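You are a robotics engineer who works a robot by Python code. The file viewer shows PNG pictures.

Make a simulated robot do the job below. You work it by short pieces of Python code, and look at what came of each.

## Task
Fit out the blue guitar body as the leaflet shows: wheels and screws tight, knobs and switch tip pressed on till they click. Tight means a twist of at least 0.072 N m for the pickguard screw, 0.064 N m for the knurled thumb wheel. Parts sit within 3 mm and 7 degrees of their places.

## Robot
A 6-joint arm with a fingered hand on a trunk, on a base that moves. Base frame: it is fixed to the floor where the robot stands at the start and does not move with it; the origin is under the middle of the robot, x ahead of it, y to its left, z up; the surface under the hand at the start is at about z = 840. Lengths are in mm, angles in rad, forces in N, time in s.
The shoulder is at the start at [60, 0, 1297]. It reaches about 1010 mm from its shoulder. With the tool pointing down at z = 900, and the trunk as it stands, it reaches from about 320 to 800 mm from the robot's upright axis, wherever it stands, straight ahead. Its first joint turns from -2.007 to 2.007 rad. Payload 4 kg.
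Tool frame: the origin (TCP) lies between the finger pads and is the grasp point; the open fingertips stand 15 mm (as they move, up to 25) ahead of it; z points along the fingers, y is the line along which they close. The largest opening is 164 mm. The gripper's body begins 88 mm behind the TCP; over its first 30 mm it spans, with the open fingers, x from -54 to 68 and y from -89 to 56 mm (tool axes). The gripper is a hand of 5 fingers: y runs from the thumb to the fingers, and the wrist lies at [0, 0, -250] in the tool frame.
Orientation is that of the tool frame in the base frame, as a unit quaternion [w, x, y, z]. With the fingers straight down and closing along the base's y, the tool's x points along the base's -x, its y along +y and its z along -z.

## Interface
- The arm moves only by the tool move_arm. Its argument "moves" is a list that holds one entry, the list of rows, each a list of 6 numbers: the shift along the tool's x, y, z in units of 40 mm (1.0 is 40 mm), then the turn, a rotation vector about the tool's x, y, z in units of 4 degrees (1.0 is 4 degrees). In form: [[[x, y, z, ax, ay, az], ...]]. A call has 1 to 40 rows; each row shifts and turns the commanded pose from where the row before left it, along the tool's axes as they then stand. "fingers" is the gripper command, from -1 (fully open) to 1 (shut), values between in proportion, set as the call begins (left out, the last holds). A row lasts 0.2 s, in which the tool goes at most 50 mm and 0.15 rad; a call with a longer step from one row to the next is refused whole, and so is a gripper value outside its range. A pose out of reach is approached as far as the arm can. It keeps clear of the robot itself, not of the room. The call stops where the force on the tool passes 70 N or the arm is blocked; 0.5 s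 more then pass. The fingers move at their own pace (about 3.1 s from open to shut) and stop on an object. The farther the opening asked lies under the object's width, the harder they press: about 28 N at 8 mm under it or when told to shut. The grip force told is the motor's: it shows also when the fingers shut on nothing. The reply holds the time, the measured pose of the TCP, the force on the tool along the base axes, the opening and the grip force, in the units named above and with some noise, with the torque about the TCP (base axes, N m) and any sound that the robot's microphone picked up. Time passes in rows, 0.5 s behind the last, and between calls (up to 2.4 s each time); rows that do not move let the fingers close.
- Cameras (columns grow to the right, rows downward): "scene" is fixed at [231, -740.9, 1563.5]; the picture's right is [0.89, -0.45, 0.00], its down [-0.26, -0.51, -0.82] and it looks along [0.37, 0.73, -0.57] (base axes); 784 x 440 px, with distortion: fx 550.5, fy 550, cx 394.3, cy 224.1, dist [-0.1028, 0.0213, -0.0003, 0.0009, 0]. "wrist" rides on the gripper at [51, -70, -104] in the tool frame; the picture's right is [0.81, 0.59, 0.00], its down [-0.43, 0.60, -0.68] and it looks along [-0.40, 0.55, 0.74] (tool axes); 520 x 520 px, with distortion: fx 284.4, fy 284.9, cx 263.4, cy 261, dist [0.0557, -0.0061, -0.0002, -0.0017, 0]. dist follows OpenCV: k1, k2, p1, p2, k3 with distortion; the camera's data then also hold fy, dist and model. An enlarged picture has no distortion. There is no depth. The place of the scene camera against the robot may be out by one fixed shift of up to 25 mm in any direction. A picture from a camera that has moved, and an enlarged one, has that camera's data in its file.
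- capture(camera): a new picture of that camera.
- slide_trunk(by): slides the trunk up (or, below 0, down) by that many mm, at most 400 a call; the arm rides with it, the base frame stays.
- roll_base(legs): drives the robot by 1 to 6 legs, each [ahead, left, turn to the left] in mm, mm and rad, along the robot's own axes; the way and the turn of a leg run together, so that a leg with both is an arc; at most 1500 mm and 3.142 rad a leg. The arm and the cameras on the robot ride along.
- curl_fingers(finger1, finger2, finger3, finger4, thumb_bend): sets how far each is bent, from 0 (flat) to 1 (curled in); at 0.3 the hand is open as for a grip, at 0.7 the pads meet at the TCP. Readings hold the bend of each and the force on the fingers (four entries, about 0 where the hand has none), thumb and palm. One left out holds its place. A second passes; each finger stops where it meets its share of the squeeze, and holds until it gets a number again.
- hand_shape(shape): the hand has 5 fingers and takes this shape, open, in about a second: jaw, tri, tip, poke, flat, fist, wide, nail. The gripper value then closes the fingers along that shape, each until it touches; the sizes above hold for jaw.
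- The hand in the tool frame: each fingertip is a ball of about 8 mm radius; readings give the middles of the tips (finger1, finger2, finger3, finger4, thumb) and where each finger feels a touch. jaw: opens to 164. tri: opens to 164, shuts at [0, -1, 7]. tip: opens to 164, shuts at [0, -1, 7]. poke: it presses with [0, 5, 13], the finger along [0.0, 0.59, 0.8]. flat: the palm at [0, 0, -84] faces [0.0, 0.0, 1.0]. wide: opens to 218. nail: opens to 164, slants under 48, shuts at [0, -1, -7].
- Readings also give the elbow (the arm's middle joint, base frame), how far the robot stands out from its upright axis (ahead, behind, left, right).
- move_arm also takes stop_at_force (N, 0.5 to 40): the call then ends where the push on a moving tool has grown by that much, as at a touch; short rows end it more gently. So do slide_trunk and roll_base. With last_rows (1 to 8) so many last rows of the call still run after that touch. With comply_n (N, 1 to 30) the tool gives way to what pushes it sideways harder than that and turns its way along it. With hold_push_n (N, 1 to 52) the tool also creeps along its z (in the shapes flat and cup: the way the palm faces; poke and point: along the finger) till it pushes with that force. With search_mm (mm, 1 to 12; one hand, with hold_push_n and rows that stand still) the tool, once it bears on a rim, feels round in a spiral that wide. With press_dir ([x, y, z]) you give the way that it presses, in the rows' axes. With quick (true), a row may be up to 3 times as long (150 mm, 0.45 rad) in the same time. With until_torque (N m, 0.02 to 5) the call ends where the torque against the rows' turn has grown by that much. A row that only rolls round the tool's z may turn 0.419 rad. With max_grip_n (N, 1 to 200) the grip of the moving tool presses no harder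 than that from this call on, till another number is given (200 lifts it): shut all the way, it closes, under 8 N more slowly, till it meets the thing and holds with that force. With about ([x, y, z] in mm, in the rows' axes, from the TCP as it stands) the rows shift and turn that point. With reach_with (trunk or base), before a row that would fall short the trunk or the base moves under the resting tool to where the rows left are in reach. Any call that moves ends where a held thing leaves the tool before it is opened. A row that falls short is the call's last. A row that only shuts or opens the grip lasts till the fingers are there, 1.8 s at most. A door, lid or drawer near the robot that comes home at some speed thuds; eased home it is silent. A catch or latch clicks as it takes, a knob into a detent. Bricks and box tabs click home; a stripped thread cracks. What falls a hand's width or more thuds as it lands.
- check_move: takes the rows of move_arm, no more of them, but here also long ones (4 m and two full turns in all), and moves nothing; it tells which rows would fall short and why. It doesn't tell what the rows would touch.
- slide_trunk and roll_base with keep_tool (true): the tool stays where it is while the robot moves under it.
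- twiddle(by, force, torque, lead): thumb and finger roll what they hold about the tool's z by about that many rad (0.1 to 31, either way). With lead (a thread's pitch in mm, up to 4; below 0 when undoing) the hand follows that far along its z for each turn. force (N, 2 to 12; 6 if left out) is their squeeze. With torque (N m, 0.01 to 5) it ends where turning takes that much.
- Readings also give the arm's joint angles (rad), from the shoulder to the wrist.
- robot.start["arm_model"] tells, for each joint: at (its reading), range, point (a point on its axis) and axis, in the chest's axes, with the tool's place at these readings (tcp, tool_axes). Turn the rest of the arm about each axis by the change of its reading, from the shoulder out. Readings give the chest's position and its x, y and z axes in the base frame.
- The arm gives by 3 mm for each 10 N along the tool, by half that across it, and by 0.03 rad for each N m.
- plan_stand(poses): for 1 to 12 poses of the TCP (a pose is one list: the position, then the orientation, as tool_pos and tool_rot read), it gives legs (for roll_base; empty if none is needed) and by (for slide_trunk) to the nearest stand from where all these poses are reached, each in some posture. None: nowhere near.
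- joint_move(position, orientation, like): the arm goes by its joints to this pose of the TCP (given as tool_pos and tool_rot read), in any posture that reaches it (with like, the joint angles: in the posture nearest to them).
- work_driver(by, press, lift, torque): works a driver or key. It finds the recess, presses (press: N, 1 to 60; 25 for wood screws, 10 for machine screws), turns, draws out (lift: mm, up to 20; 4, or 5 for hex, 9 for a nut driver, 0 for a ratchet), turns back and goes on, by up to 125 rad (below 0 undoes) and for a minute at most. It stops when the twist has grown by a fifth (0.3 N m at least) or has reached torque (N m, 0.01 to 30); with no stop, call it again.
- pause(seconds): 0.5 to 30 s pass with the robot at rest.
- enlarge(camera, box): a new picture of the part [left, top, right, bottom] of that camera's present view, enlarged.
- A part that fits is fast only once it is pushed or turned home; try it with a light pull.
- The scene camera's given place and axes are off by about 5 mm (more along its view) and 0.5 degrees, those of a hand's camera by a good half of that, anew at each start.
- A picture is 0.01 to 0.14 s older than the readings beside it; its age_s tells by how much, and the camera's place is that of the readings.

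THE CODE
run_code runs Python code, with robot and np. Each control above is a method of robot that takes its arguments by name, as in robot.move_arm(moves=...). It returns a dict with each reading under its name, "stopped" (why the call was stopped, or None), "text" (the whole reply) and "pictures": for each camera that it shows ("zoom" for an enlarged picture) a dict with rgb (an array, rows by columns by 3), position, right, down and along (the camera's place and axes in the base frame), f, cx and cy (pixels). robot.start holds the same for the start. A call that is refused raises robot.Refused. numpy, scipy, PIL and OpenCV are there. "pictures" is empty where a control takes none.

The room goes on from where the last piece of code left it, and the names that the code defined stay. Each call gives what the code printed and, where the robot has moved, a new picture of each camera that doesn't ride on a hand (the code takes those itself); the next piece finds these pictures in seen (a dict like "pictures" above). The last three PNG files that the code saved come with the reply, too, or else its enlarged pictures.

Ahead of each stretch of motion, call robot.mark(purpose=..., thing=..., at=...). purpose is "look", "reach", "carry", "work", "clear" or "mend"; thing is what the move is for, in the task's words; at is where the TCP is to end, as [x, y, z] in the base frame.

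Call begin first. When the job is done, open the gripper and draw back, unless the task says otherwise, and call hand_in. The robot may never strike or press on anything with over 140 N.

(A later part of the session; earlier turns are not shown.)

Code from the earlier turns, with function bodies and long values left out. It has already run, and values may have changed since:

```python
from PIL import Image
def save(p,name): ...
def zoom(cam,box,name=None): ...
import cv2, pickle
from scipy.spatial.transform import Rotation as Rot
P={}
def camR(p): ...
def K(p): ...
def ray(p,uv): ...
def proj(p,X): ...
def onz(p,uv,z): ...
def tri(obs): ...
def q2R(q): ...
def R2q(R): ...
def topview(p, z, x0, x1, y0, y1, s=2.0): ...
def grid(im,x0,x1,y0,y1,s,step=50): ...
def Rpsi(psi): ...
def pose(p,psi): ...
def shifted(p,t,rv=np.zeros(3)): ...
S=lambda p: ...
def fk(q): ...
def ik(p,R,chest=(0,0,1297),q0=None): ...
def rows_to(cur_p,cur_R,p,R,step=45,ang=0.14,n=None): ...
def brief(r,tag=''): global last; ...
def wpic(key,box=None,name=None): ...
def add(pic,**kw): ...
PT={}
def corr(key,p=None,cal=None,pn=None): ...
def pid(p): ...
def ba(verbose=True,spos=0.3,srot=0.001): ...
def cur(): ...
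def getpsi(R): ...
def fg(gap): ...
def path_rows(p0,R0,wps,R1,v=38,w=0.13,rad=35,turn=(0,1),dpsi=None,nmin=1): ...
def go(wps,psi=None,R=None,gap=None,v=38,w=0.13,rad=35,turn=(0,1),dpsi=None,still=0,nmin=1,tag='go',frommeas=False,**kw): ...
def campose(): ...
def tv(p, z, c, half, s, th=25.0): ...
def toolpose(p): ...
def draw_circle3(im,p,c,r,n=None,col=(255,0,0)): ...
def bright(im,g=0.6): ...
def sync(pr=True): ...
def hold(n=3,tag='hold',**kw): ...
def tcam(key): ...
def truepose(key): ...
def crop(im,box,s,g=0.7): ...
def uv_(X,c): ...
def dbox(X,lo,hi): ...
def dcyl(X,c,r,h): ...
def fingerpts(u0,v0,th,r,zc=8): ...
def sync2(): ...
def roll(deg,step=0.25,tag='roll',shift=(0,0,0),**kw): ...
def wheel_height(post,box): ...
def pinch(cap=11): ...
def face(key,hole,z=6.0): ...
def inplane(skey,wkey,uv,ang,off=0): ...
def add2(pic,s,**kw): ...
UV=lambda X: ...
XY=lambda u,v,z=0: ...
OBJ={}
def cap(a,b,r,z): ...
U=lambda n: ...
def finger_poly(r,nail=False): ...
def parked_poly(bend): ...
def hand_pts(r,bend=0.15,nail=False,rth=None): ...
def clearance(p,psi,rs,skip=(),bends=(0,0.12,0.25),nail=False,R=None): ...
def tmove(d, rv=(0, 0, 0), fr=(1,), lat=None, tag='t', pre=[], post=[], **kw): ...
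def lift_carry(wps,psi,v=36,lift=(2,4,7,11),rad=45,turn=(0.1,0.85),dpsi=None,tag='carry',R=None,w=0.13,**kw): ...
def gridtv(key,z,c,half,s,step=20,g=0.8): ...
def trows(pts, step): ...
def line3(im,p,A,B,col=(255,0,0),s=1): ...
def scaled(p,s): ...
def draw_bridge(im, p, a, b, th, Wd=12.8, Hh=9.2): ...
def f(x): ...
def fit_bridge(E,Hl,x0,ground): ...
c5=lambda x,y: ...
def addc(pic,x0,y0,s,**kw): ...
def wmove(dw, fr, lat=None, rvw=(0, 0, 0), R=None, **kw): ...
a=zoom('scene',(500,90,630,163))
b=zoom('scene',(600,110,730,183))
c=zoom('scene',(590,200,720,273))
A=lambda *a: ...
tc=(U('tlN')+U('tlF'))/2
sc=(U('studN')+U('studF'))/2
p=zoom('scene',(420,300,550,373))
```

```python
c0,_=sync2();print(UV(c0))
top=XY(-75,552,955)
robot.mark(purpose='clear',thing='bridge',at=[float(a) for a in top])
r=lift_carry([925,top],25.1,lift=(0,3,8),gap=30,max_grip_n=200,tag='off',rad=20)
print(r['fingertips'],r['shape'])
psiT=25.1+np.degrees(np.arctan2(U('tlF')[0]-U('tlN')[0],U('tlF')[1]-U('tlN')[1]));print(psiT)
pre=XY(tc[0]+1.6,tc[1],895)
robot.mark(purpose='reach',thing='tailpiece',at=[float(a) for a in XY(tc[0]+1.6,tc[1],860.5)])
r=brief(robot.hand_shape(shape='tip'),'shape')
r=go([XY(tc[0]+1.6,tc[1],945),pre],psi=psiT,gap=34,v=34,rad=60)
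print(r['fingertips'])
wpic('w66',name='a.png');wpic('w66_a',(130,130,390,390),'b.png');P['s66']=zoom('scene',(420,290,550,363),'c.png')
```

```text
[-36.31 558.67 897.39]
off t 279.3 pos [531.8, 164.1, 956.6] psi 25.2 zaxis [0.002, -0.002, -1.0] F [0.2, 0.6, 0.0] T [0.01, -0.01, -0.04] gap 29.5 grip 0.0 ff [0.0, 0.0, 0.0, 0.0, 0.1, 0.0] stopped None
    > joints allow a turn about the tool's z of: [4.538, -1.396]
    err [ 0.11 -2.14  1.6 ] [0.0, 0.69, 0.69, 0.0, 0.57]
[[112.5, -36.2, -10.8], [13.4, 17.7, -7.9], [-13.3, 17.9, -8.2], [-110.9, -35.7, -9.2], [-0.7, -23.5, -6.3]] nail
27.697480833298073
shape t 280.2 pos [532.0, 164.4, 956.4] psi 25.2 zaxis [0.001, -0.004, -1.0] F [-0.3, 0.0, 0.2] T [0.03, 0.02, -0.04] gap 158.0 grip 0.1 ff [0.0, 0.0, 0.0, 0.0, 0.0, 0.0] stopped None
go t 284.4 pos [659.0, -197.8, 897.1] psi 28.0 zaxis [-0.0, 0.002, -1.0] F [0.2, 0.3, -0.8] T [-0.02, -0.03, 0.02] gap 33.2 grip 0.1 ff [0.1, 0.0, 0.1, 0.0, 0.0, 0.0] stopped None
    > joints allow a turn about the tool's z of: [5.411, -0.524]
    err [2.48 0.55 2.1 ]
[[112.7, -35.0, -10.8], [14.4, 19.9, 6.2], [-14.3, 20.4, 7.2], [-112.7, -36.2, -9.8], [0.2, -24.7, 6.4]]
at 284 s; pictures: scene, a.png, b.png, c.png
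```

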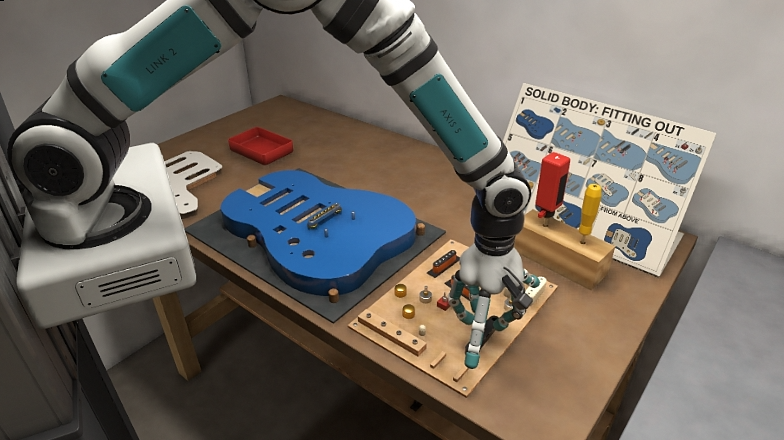

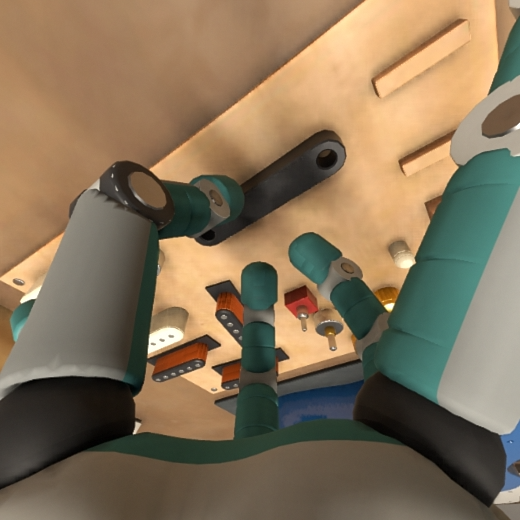

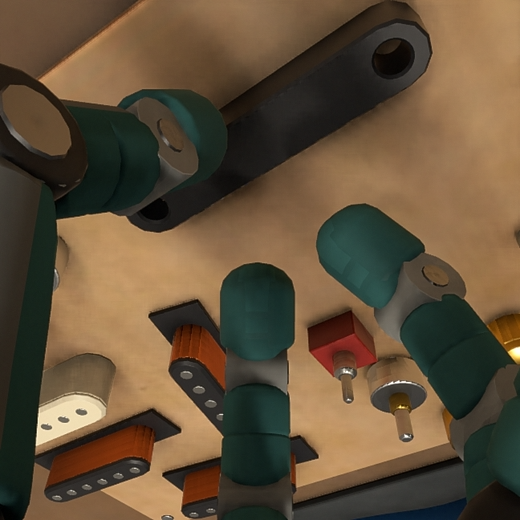

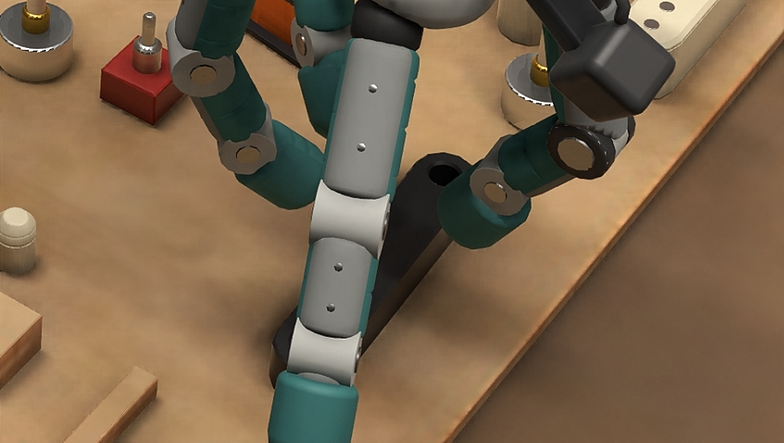

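```python
print([n for n in PT])
for n in('tlN','tlF','pot1T'): print(n,proj(corr('w66_a'),PT[n]))
im=np.hstack([crop(P['w66_a']['rgb'],(353,18,433,98),5,0.5),crop(P['w66_a']['rgb'],(112,170,192,250),5,0.5),crop(P['w66_a']['rgb'],(340,370,420,450),5,0.6)]);Image.fromarray(im).save('a.png')
p=zoom('scene',(270,180,400,253),'b.png')
```

```text
['brF', 'brN', 'h_FR', 'nNE', 'nNW', 'nSE', 'nSW', 'postF', 'sc1', 'sc2', 'sc3', 'sc4', 'studF', 'studN', 'tlF', 'tlN', 'wh1', 'wh2', 'pot1T', 'pot2T', 'swT', 'tipT', 'colF', 'colN', 'held1', 'k3FL', 'k3FR', 'postN', 'held2', 'whF0', 'wh1b', 'held3', 'held4', 'whN0', 'h_NR', 'k3NL', 'potA', 'c1a', 'c1b', 'c2a', 'c2b', 'c3a', 'c3b', 'p1a', 'p1b', 'p2a', 'p2b', 'p3a', 'p3b', 'p3c1', 'p3c2', 'p3c3', 'swc1', 'swc2', 'swc3', 'h_FL', 'k1FL', 'k1FR', 'k2FL', 'k2FR', 'k2NL', 'k2NR', 'potB', 'swFL', 'swFR', 'swNL', 'swNR', 'h_NL', 'hbF', 'hbN', 'nkNI', 'nkNO', 'ubF', 'ubN', 'cbF', 'cbN', 'k3NR', 'wF', 'wN']
tlN [392.25  56.68]
tlF [153.31 208.08]
pot1T [406.38 437.18]
at 284 s; pictures: a.png, b.png
```

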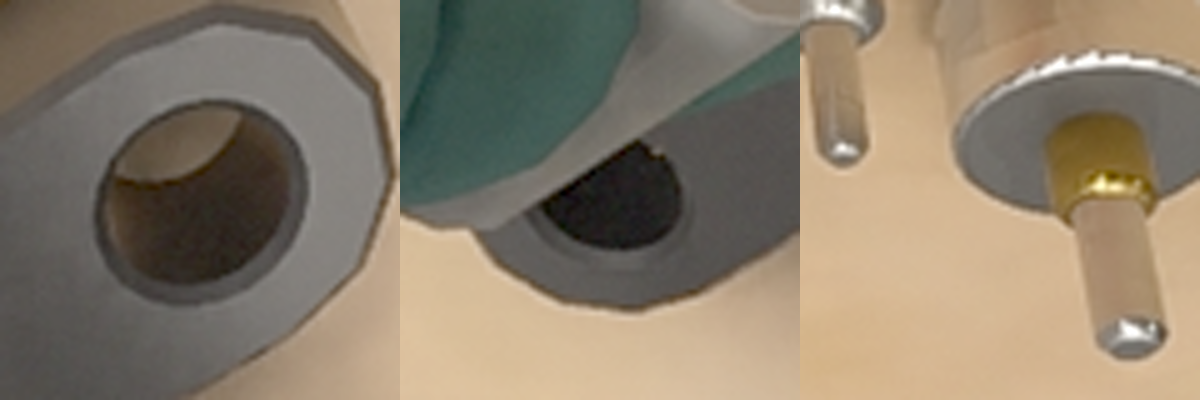

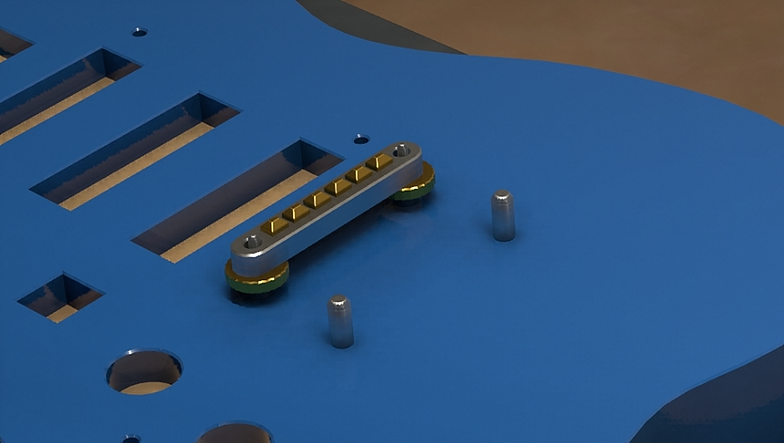

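```python
add('w66_a',tlN=(392.9,58.2),tlF=(153.2,209.6),pot1T=(405.8,437.6))
ba(verbose=False,spos=0.8,srot=0.003)
p,R=truepose('w66_a');print(UV(p),getpsi(R),R[:,2])
tc=(U('tlN')+U('tlF'))/2
tgt=XY(tc[0],tc[1],859.0)+1.6*Rpsi(psiT)[:,1];d=tgt-p;print(d)
rvw=np.degrees(Rot.from_matrix(Rpsi(psiT)@R.T).as_rotvec());print(rvw)
r=wmove([d[0],d[1],d[2]+9],fr=(0.3,0.45,0.25),lat=(0.6,0.4),rvw=rvw,R=R,tag='down')
wpic('w67_a',(130,130,390,390),'a.png');p,R=truepose('w67_a');print(UV(p))
```

```text
wrist [ 3.31 -0.43  1.15] [ 0.17 -0.27 -0.2 ] sd [0.27 0.58 0.73] [0.08 0.08 0.08]
scene [ -1.29   9.93 -21.07] [0.32 0.2  0.5 ] cost 84.33850357115026 880
  off w3_b p1b [-3.6   1.26]
[-458.57  512.96  896.05] 27.936798955556913 [ 0.  0. -1.]
[ -2.62  -0.68 -37.05]
[-0.25  0.07 -0.24]
down t 285.5 pos [655.9, -197.6, 869.2] psi 28.0 zaxis [-0.0, 0.002, -1.0] F [-0.1, -1.5, 0.9] T [-0.03, 0.01, 0.02] gap 33.2 grip 0.0 ff [0.0, 0.1, 0.0, 0.0, 0.0, 0.0] stopped None
    > joints allow a turn about the tool's z of: [5.411, -0.524]
[-458.83  509.97  867.34]
at 285 s; pictures: scene, a.png
```

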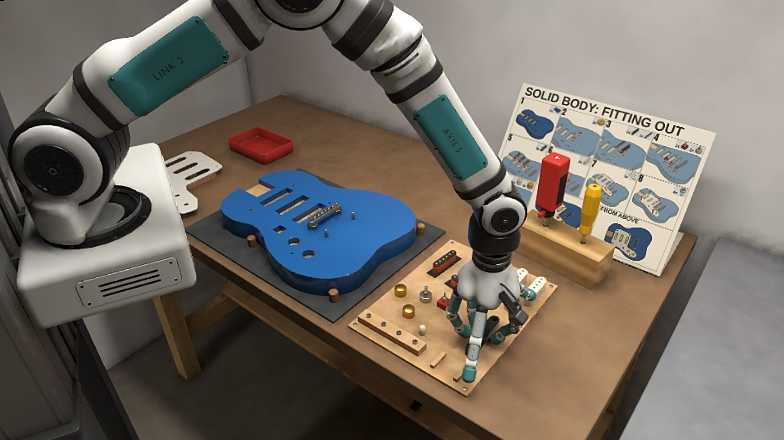

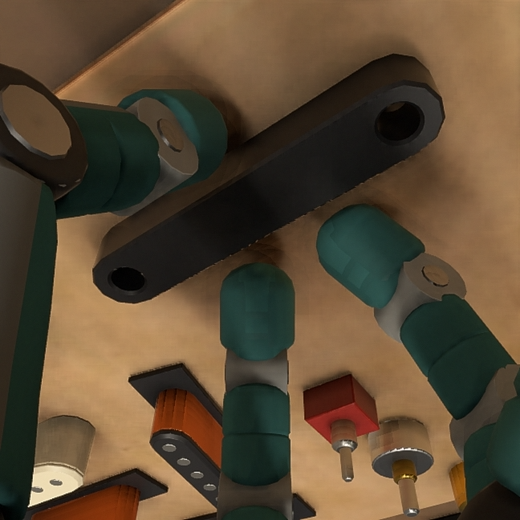

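```python
r=tmove((0,0.5,8.5),fr=(0.35,0.3,0.2,0.15),lat=(1,),stop_at_force=2.5,tag='touch')
r=pinch(10)
wpic('w68_a',(130,130,390,390),'a.png');p,R=truepose('w68_a');print(UV(p),r['touch'])
```

```text
touch t 287.1 pos [655.9, -197.9, 862.1] psi 28.0 zaxis [-0.0, 0.002, -1.0] F [-0.8, 0.2, 0.2] T [0.0, -0.04, 0.0] gap 34.5 grip 0.0 ff [0.0, 0.1, 0.0, 0.1, 0.1, 0.0] stopped stopped in row 4: the force on the tool changed by as much as was asked; the commanded pose now lies on the row's line, as far along as the tool got
    > joints allow a turn about the tool's z of: [5.411, -0.524]
    > stopped in row 4: the force on the tool changed by as much as was asked; the commanded pose now lies on the row's line, as far along as the tool got
pinch t 288.0 pos [656.7, -198.1, 862.0] psi 28.0 zaxis [0.001, 0.002, -1.0] F [0.0, 0.6, 3.0] T [0.01, -0.06, 0.03] gap 14.8 grip 6.0 ff [0.0, 1.1, 3.5, 0.0, 3.2, 0.0] stopped None
    > mean force: [0.24, -0.04, 0.83]
    > touch: [-, [10.1, 8.1, 7.1], [-9.7, 11.2, 13.1], -, [-0.3, -11.3, 9.4]]
    > joints allow a turn about the tool's z of: [5.411, -0.524]
flat t 289.0 pos [656.7, -197.7, 862.3] psi 28.0 zaxis [-0.0, 0.002, -1.0] F [0.1, -0.2, -0.6] T [0.01, 0.02, -0.01] gap 106.0 grip 5.4 ff [0.0, 2.5, 3.0, 0.0, 5.5, 0.1] stopped None
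    > mean force: [-0.05, 0.11, 0.04]
    > touch: [-, [10.5, 7.4, 6.1], [-10.2, 7.6, 5.9], -, [0.0, -11.1, 5.4]]
     [[117.3, -37.4, -14.9], [9.9, 14.2, 6.6], [-9.9, 13.9, 6.0], [-113.6, -37.0, -11.2], [0.1, -17.1, 5.6]] [0.0, 0.66, 0.66, 0.0, 0.65]
[-457.52  511.29  860.44] [None, [10.5, 7.4, 6.1], [-10.2, 7.6, 5.9], None, [0.0, -11.1, 5.4]]
at 289 s; pictures: scene, a.png
```

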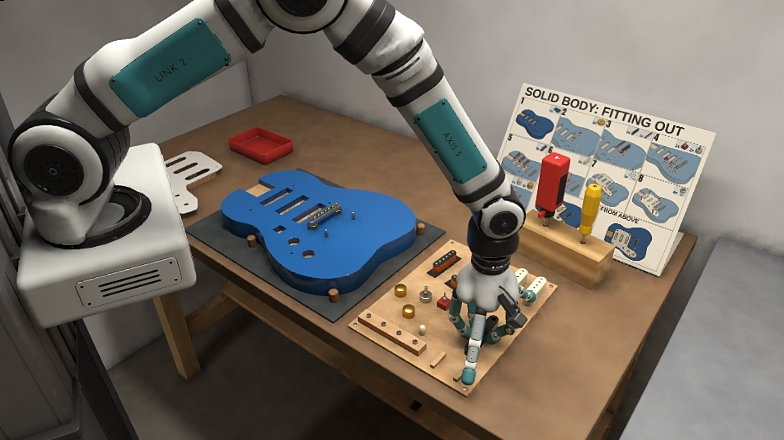

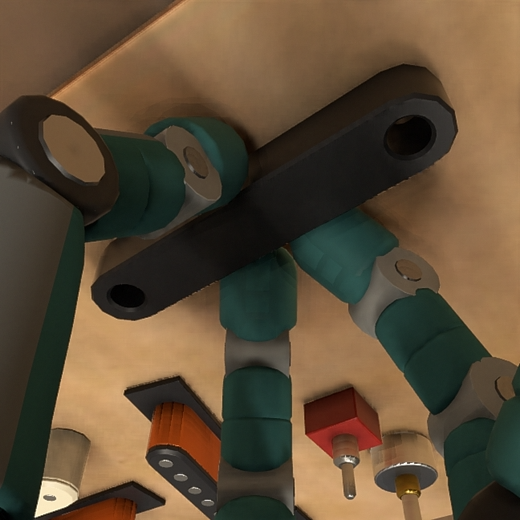

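```python
t=tcam('w68_a')
hN=onz(t,(409,137),1.8);hF=onz(t,(127,297),1.8);print(hN,hF,np.linalg.norm(hN-hF))
sc=(U('studN')+U('studF'))/2
tg=XY(sc[0]+1.8,sc[1],928)
robot.mark(purpose='carry',thing='tailpiece',at=[float(a) for a in XY(sc[0]+1.8,sc[1],905)])
r=lift_carry([938,XY(sc[0]+1.8,sc[1],938),tg],25.1,v=30,lift=(2,4,7,10),rad=40)
print(r['touch'],r['fingertips'])
wpic('w69_a',(130,130,390,390),'a.png');P['s69']=zoom('scene',(275,180,405,253),'b.png')
```

```text
[41.16 -0.6   1.8 ] [-40.91  -0.72   1.8 ] 82.07321492312346
carry t 293.5 pos [540.2, 165.8, 927.0] psi 25.4 zaxis [0.001, -0.006, -1.0] F [-0.5, 0.8, -1.0] T [0.02, 0.03, 0.03] gap 106.0 grip 5.2 ff [0.0, 2.4, 2.9, 0.1, 5.3, 0.1] stopped None
    > touch: [-, [9.8, 8.4, 6.1], [-9.0, 8.1, 6.6], -, [-0.1, -11.2, 5.2]]
    > joints allow a turn about the tool's z of: [4.538, -1.396]
    err [-0.63  1.3  -1.  ] [0.0, 0.66, 0.66, 0.0, 0.65]
[None, [9.8, 8.4, 6.1], [-9.0, 8.1, 6.6], None, [-0.1, -11.2, 5.2]] [[117.3, -37.4, -14.9], [9.9, 14.2, 6.6], [-9.4, 13.4, 5.8], [-113.6, -37.0, -11.2], [0.1, -17.1, 5.6]]
at 293 s; pictures: scene, a.png, b.png
```

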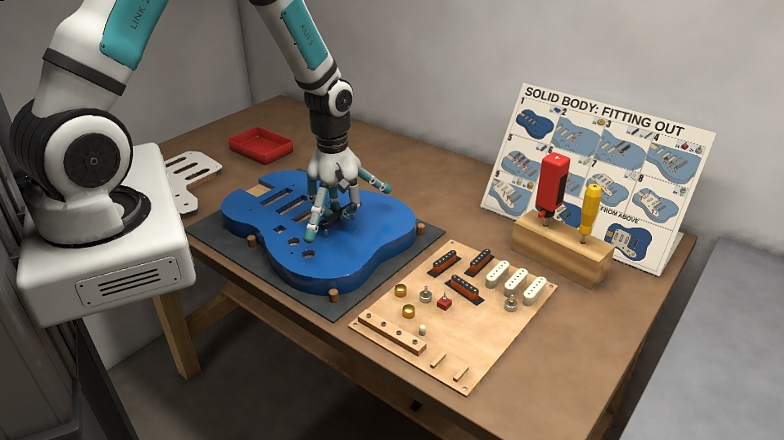

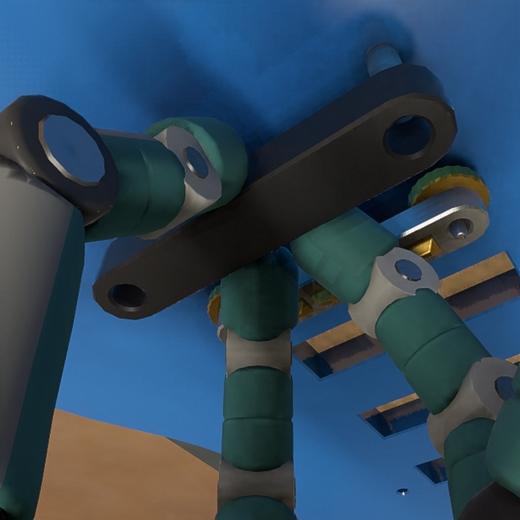

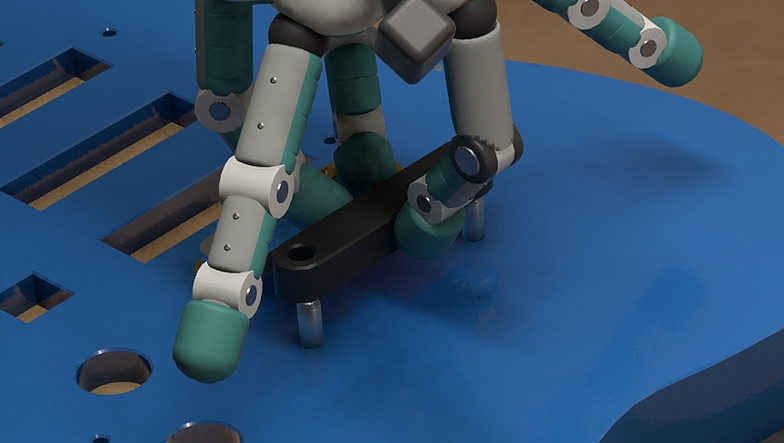

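```python
for n in('postN','h_FL','k3FL','k3FR','k2FL','k2FR','k3NL','k3NR','studN','studF'): print(n,proj(corr('w69_a'),PT[n]),proj(corr('s69'),PT[n]))
w=P['w69_a']['rgb'];s=P['s69']['rgb']
im=np.vstack([np.hstack([crop(w,(370,97,450,177),5,0.5),crop(w,(87,257,167,337),5,0.5),crop(w,(420,190,500,270),5,0.6)]),np.hstack([crop(s,(262,220,342,300),5,0.5),crop(w,(350,390,430,470),5,0.5),crop(w,(362,440,442,520),5,0.6)])]);Image.fromarray(im).save('a.png')
```

```text
postN [461.   235.03] [223.22 235.37]
h_FL [403.05 491.3 ] [109.16  32.45]
k3FL [320.2  380.93] [269.94 136.75]
k3FR [286.02 349.68] [317.05 158.38]
k2FL [383.85 439.08] [168.84  90.29]
k2FR [357.67 414.3 ] [213.19 111.34]
k3NL [532.58 293.35] [ 97.18 239.4 ]
k3NR [505.82 249.64] [145.69 263.44]
studN [393.03  89.42] [308.27 299.22]
studF [132.78 248.07] [472.33 194.36]
at 293 s; pictures: a.png
```

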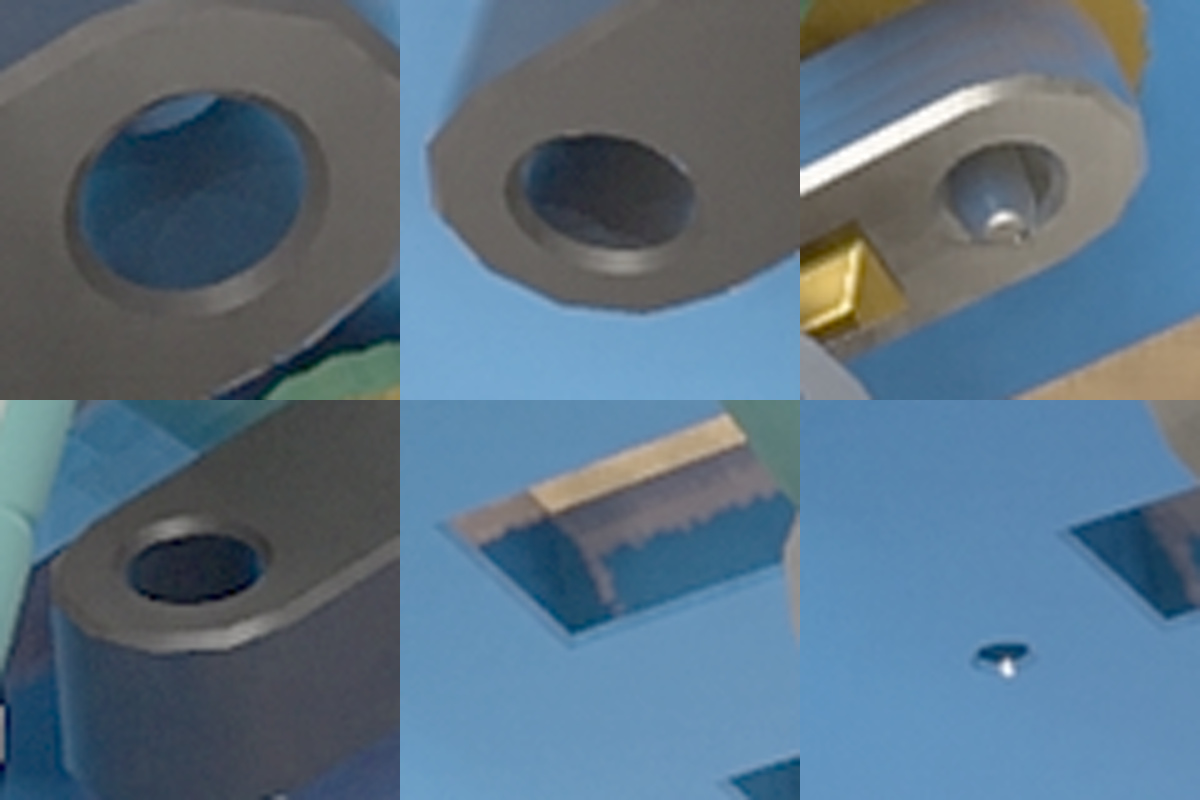

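```python
addc('w69_a',370,97,5,thN=(197,203));addc('w69_a',420,190,5,postN=(206,228));addc('w69_a',350,390,5,k2FR=(37,126),k2FL=(172,246));addc('w69_a',362,440,5,h_FL=(204,259))
addc('s69',262,220,5,thN=(194,160))
ba(verbose=False,spos=0.8,srot=0.003)
p,R=truepose('w69_a');print(UV(p),getpsi(R),R[:,2])
print('thN',U('thN'),R.T@(PT['thN']-p))
zt=(R.T@(PT['thN']-p))[2]
t=tcam('w69_a');hN=onz(t,(409.0,137.2),zt);hF=onz(t,(127.4,297.2),zt);print(hN,hF,np.linalg.norm(hN-hF))
print(UV(p+R@hN),U('studN'));print(UV(p+R@hF),U('studF'))
```

```text
wrist [ 3.32 -0.43  1.17] [ 0.17 -0.27 -0.2 ] sd [0.27 0.58 0.73] [0.08 0.08 0.08]
scene [ -1.25   9.93 -21.12] [0.32 0.2  0.5 ] cost 84.6621989199198 898
  off w3_b p1b [-3.6   1.26]
[-78.61 560.29 924.82] 25.187541879111407 [ 0.   -0.01 -1.  ]
thN [-80.36 518.92 924.92] [41.38 -1.69 -0.08]
[41.36 -1.74 -0.08] [-39.19  -1.79  -0.08] 80.5532210981491
[-80.41 518.93 924.92] [-82.21 518.61 906.59]
[-80.34 599.49 924.91] [-82.31 600.46 906.54]
at 293 s; pictures: none, as the robot has not moved
```

```python
d=XY(-2.4,-0.3,0);d[2]=0
Rn=R
rows=[[float(a) for a in np.r_[Rn.T@d/40,0,0,0]]]
r=wmove([0,0,-20.5],fr=(0.08,0.1,0.12,0.15,0.2,0.2,0.15),R=Rn,pre=rows,stop_at_force=3,tag='seat')
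print(r['touch'],r['fingertips'])
wpic('w70_a',(130,130,390,390),'a.png');P['s70']=zoom('scene',(275,180,405,253),'b.png');print(UV(truepose('w70_a')[0]))
```

```text
seat t 295.0 pos [542.3, 162.3, 922.8] psi 25.0 zaxis [0.001, -0.004, -1.0] F [0.5, 0.1, -1.1] T [-0.01, 0.01, 0.01] gap 106.0 grip 5.4 ff [0.1, 2.3, 3.0, 0.0, 5.1, 0.0] stopped stopped in row 5: the force on the tool changed by as much as was asked; the commanded pose now lies on the row's line, as far along as the tool got
    > touch: [-, [9.3, 7.8, 5.3], [-9.2, 8.4, 6.1], -, [-0.3, -11.3, 6.1]]
    > joints allow a turn about the tool's z of: [4.538, -1.396]
    > stopped in row 5: the force on the tool changed by as much as was asked; the commanded pose now lies on the row's line, as far along as the tool got
[None, [9.3, 7.8, 5.3], [-9.2, 8.4, 6.1], None, [-0.3, -11.3, 6.1]] [[117.3, -37.4, -14.9], [9.9, 14.2, 6.6], [-9.5, 13.8, 6.8], [-113.6, -37.0, -11.2], [0.1, -17.1, 5.6]]
[-82.74 558.29 920.69]
at 295 s; pictures: scene, a.png, b.png
```

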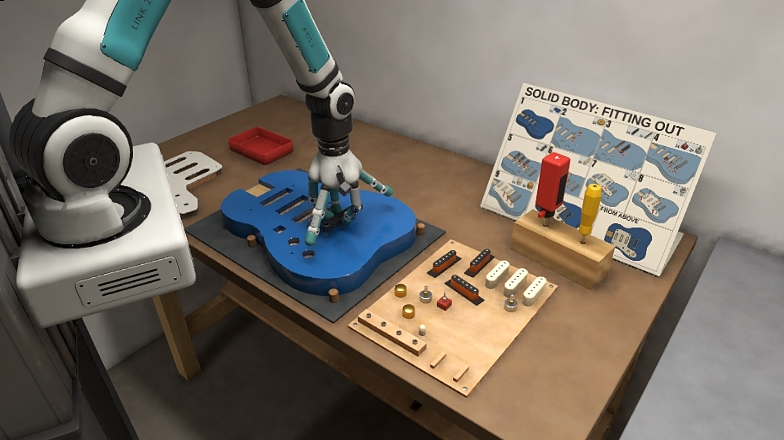

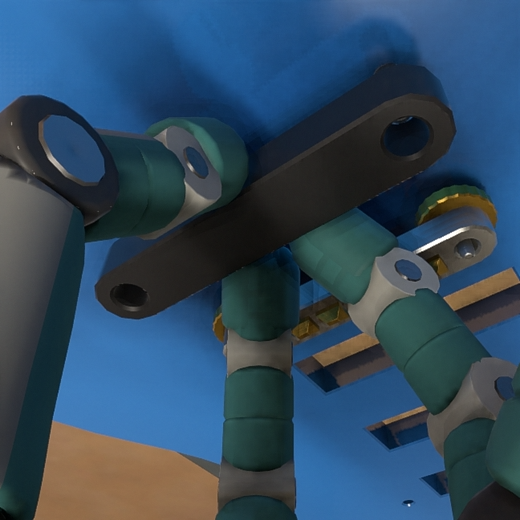

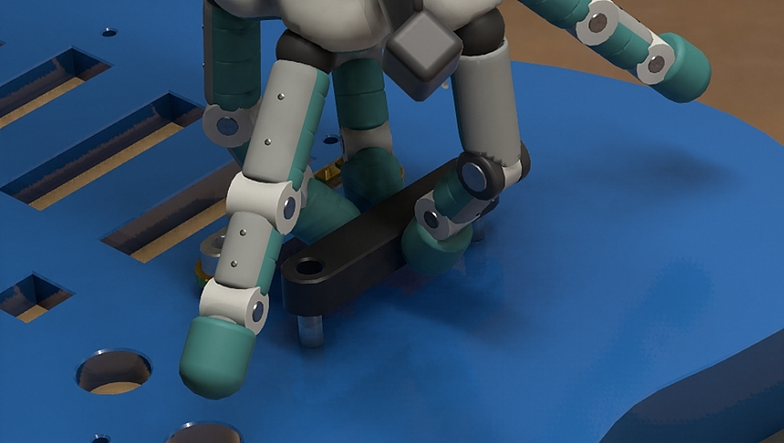

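```python
w=P['w70_a']['rgb'];s=P['s70']['rgb']
im=np.vstack([np.hstack([crop(w,(370,97,450,177),5,0.5),crop(w,(87,257,167,337),5,0.5),crop(w,(426,210,506,290),5,0.6)]),np.hstack([crop(s,(270,230,350,310),5,0.5),crop(w,(355,400,435,480),5,0.5),crop(w,(362,440,442,520),5,0.6)])]);Image.fromarray(im).save('a.png')
Image.fromarray(np.hstack([crop(s,(260,230,380,360),5,0.5),crop(s,(430,130,550,260),5,0.5)])).save('b.png')
```

```text
at 295 s; pictures: a.png, b.png
```

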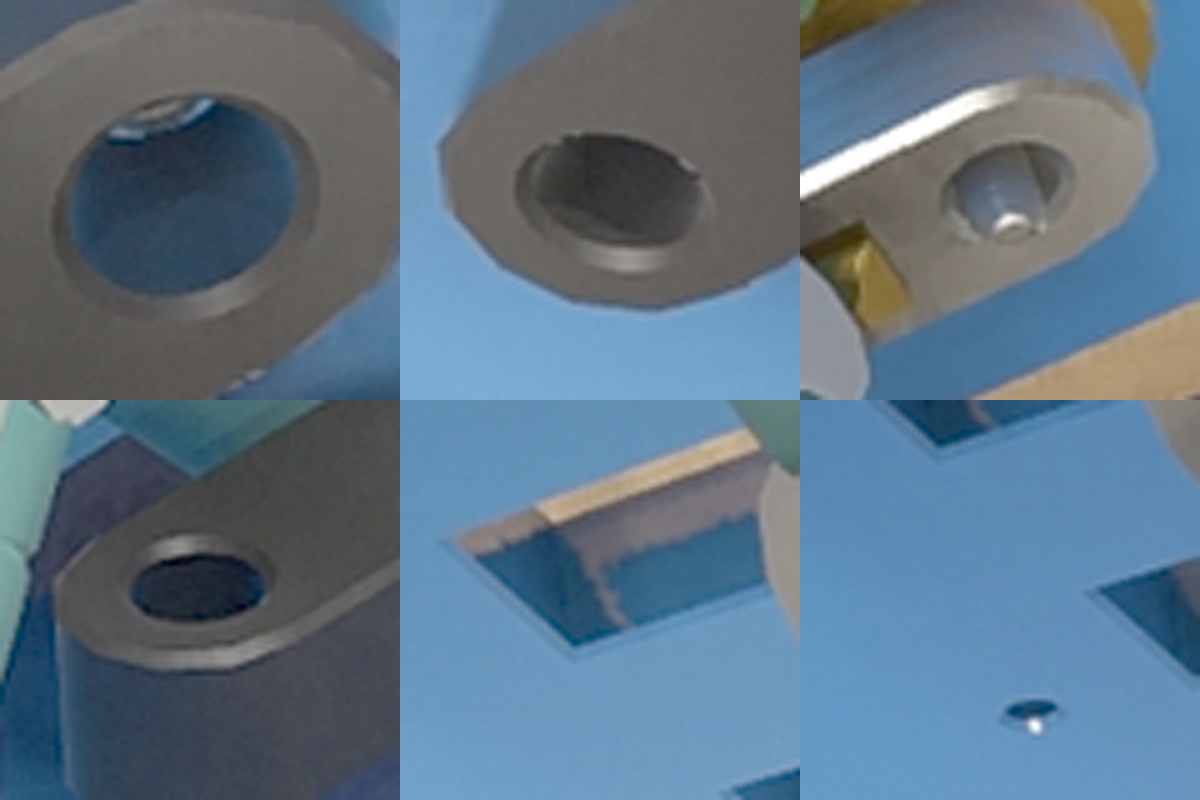

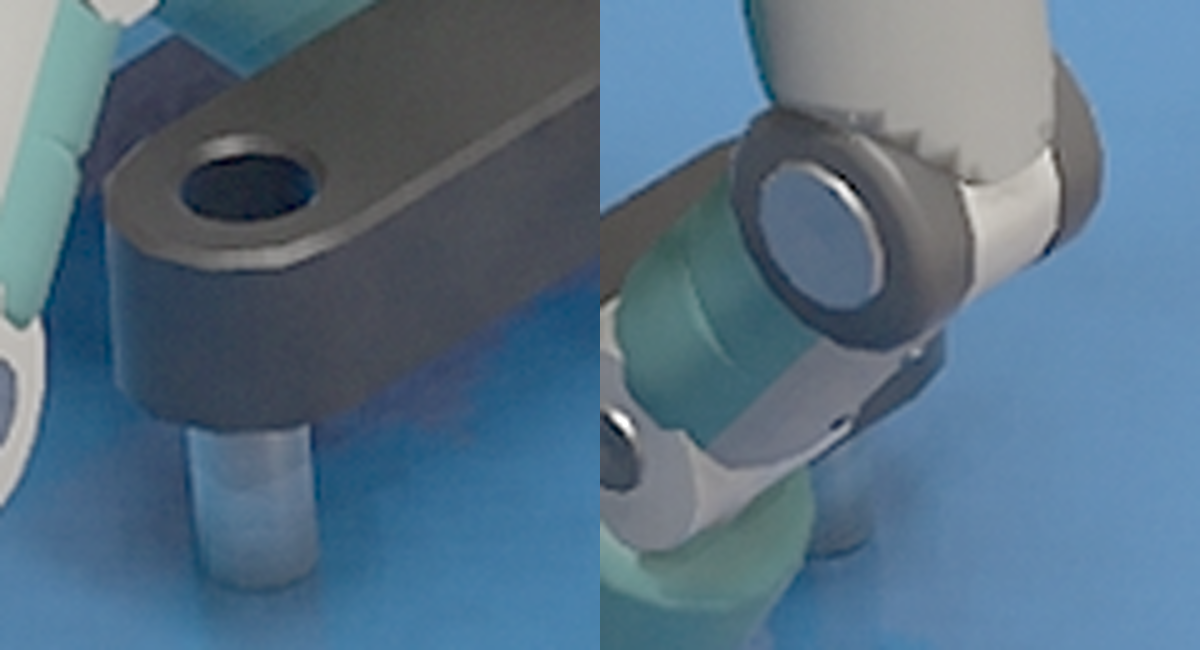

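```python
addc('w70_a',370,97,5,thN2=(186,207));addc('w70_a',426,210,5,postN=(212,232));addc('w70_a',355,400,5,k2FR=(42,141),k2FL=(174,258));addc('w70_a',362,440,5,h_FL=(232,315),k1FR=(287,194))
addc('s70',270,230,5,thN2=(200,178))
ba(verbose=False,spos=0.8,srot=0.003)
p,R=truepose('w70_a');print(UV(p),getpsi(R),R[:,2])
print('thN',U('thN2'),R.T@(PT['thN2']-p))
t=tcam('w70_a')
uN=(np.array([186,207])+.5)/5-.5+[370,97];uF=(np.array([214,201])+.5)/5-.5+[87,257]
for zt in (0,1.0,1.8):
    hN=onz(t,uN,zt);hF=onz(t,uF,zt);print(zt,hN,hF,np.linalg.norm(hN-hF),UV(p+R@hN),UV(p+R@hF))
print(U('studN'),U('studF'))
# model of hole bottom and stud top in the wrist picture
c=corr('w70_a');q=scaled(c,3);im=bright(q['rgb'],0.5)
for n in('studN','studF'):
    draw_circle3(im,q,PT[n],3,n=(0,0,1),col=(255,0,0));draw_circle3(im,q,np.r_[PT[n][:2],888.8],4,n=(0,0,1),col=(255,255,0))
Image.fromarray(im[100:1100,200:1500]).save('a.png')
```

```text
wrist [ 3.31 -0.39  1.19] [ 0.18 -0.28 -0.2 ] sd [0.26 0.58 0.72] [0.07 0.08 0.08]
scene [ -1.17   9.91 -21.12] [0.32 0.21 0.51] cost 85.69306843554475 918
  off w3_b p1b [-3.6   1.28]
[-82.8  559.14 920.64] 24.853130958028107 [ 0.   -0.01 -1.  ]
thN [-85.1  518.09 921.88] [41.03 -2.48 -1.2 ]
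0 [40.87 -1.77  0.  ] [-38.77  -1.53  -0.  ] 79.636831897546 [-84.39 518.26 920.67] [-84.5  597.9  920.63]
1.0 [40.75 -1.14  1.  ] [-39.65  -0.9    1.  ] 80.4021509355857 [-83.77 518.38 919.66] [-83.87 598.79 919.63]
1.8 [40.65 -0.64  1.8 ] [-40.37  -0.39   1.8 ] 81.01440616601742 [-83.27 518.48 918.86] [-83.38 599.5  918.83]
[-82.22 518.57 906.61] [-82.32 600.42 906.55]
at 295 s; pictures: a.png
```

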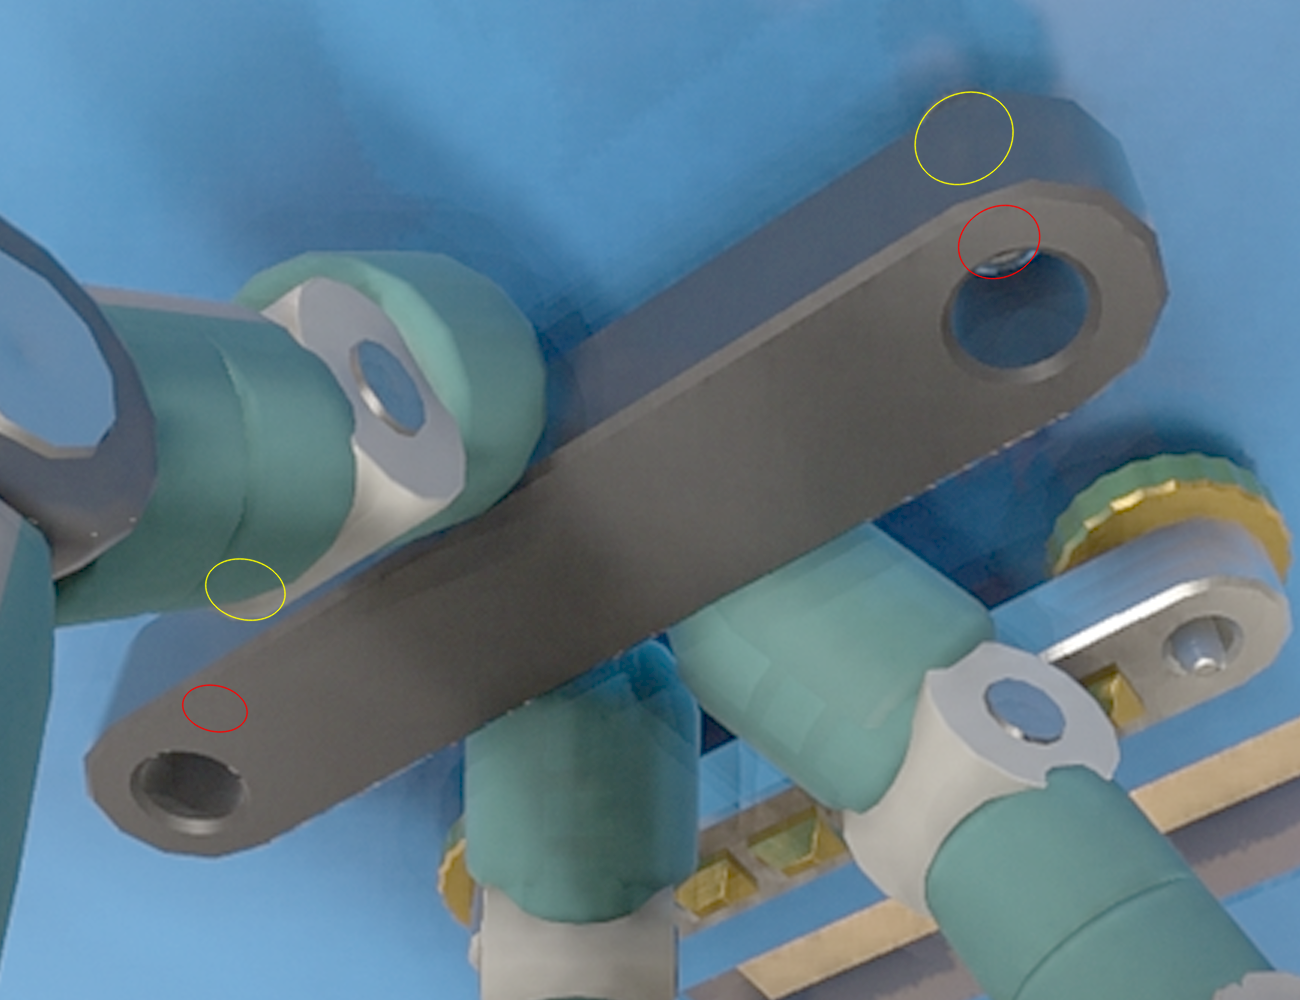

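```python
d=XY(1.3,0.4,0);d[2]=0
rows=[[float(a) for a in np.r_[R.T@d/40,0,0,0.05]]]
r=wmove([0,0,-16.5],fr=(0.06,0.1,0.14,0.2,0.2,0.18,0.12),R=R,pre=rows,stop_at_force=3.5,tag='seat')
print(r['touch'],r['fingertips'])
wpic('w71_a',(130,130,390,390),'a.png');P['s71']=zoom('scene',(275,180,405,253),'b.png');print(UV(truepose('w71_a')[0]))
```

```text
seat t 296.9 pos [540.8, 164.1, 906.1] psi 25.0 zaxis [0.002, -0.008, -1.0] F [0.3, -0.7, 0.2] T [-0.03, 0.03, 0.0] gap 106.0 grip 5.9 ff [0.0, 3.1, 3.1, 0.0, 5.6, 0.0] stopped None
    > touch: [-, [10.1, 8.5, 6.1], [-8.8, 7.9, 5.9], -, [0.2, -10.9, 6.2]]
    > joints allow a turn about the tool's z of: [4.538, -1.396]
[None, [10.1, 8.5, 6.1], [-8.8, 7.9, 5.9], None, [0.2, -10.9, 6.2]] [[117.3, -37.4, -14.9], [9.9, 14.2, 6.6], [-9.0, 14.2, 5.6], [-113.6, -37.0, -11.2], [0.1, -17.1, 5.6]]
[-80.01 560.58 904.53]
at 297 s; pictures: scene, a.png, b.png
```

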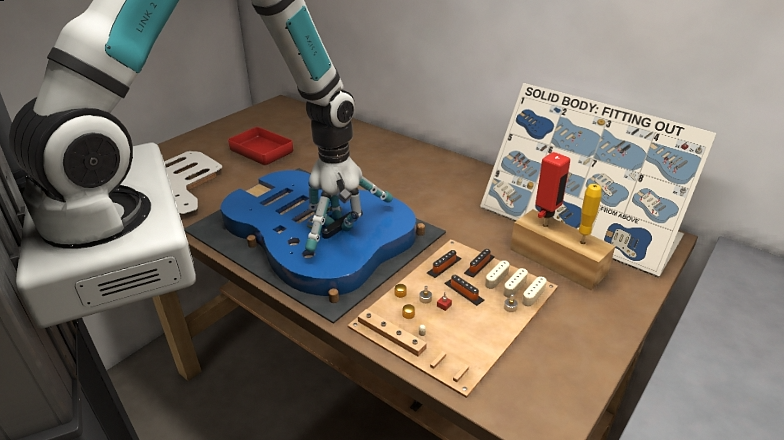

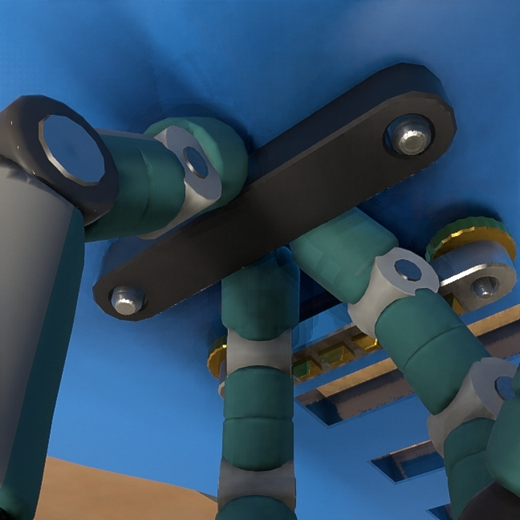

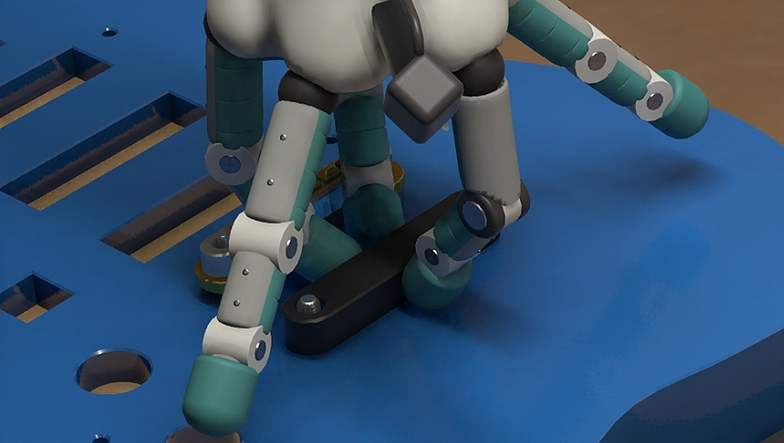

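```python
P['s72']=zoom('scene',(385,268,515,341));q=scaled(corr('s72'),3);im=bright(q['rgb'],0.7)
sw=U('swT');print(sw,U('pot1T'),U('pot2T'))
for n in('swT','pot1T'):
    X=PT[n]
    for z in np.arange(845,881,5):
        uv=proj(q,np.r_[X[:2],z]);cv2.line(im,(int(uv[0])+110,int(uv[1])),(int(uv[0])+150,int(uv[1])),(255,0,0),1);cv2.putText(im,'%d'%z,(int(uv[0])+152,int(uv[1])+4),0,0.4,(255,0,0),1);cv2.circle(im,(int(uv[0]),int(uv[1])),2,(0,0,255),-1)
a=proj(q,PT['swT']);b=proj(q,PT['swT']+q['right']*10);print('px/mm',np.linalg.norm(b-a)/10)
Image.fromarray(im[250:850,550:1400]).resize((1275,900),Image.BICUBIC).save('a.png')
c=corr('s69');q=scaled(P['s71'],1)
P['s73']=zoom('scene',(250,205,380,278));Image.fromarray(crop(P['s73']['rgb'],(130,100,430,340),4,0.6)).save('b.png')
```

```text
[-361.38  536.28  878.38] [-323.94  529.85  877.44] [-460.44  607.08  877.44]
px/mm 9.953302993374912
at 297 s; pictures: a.png, b.png
```

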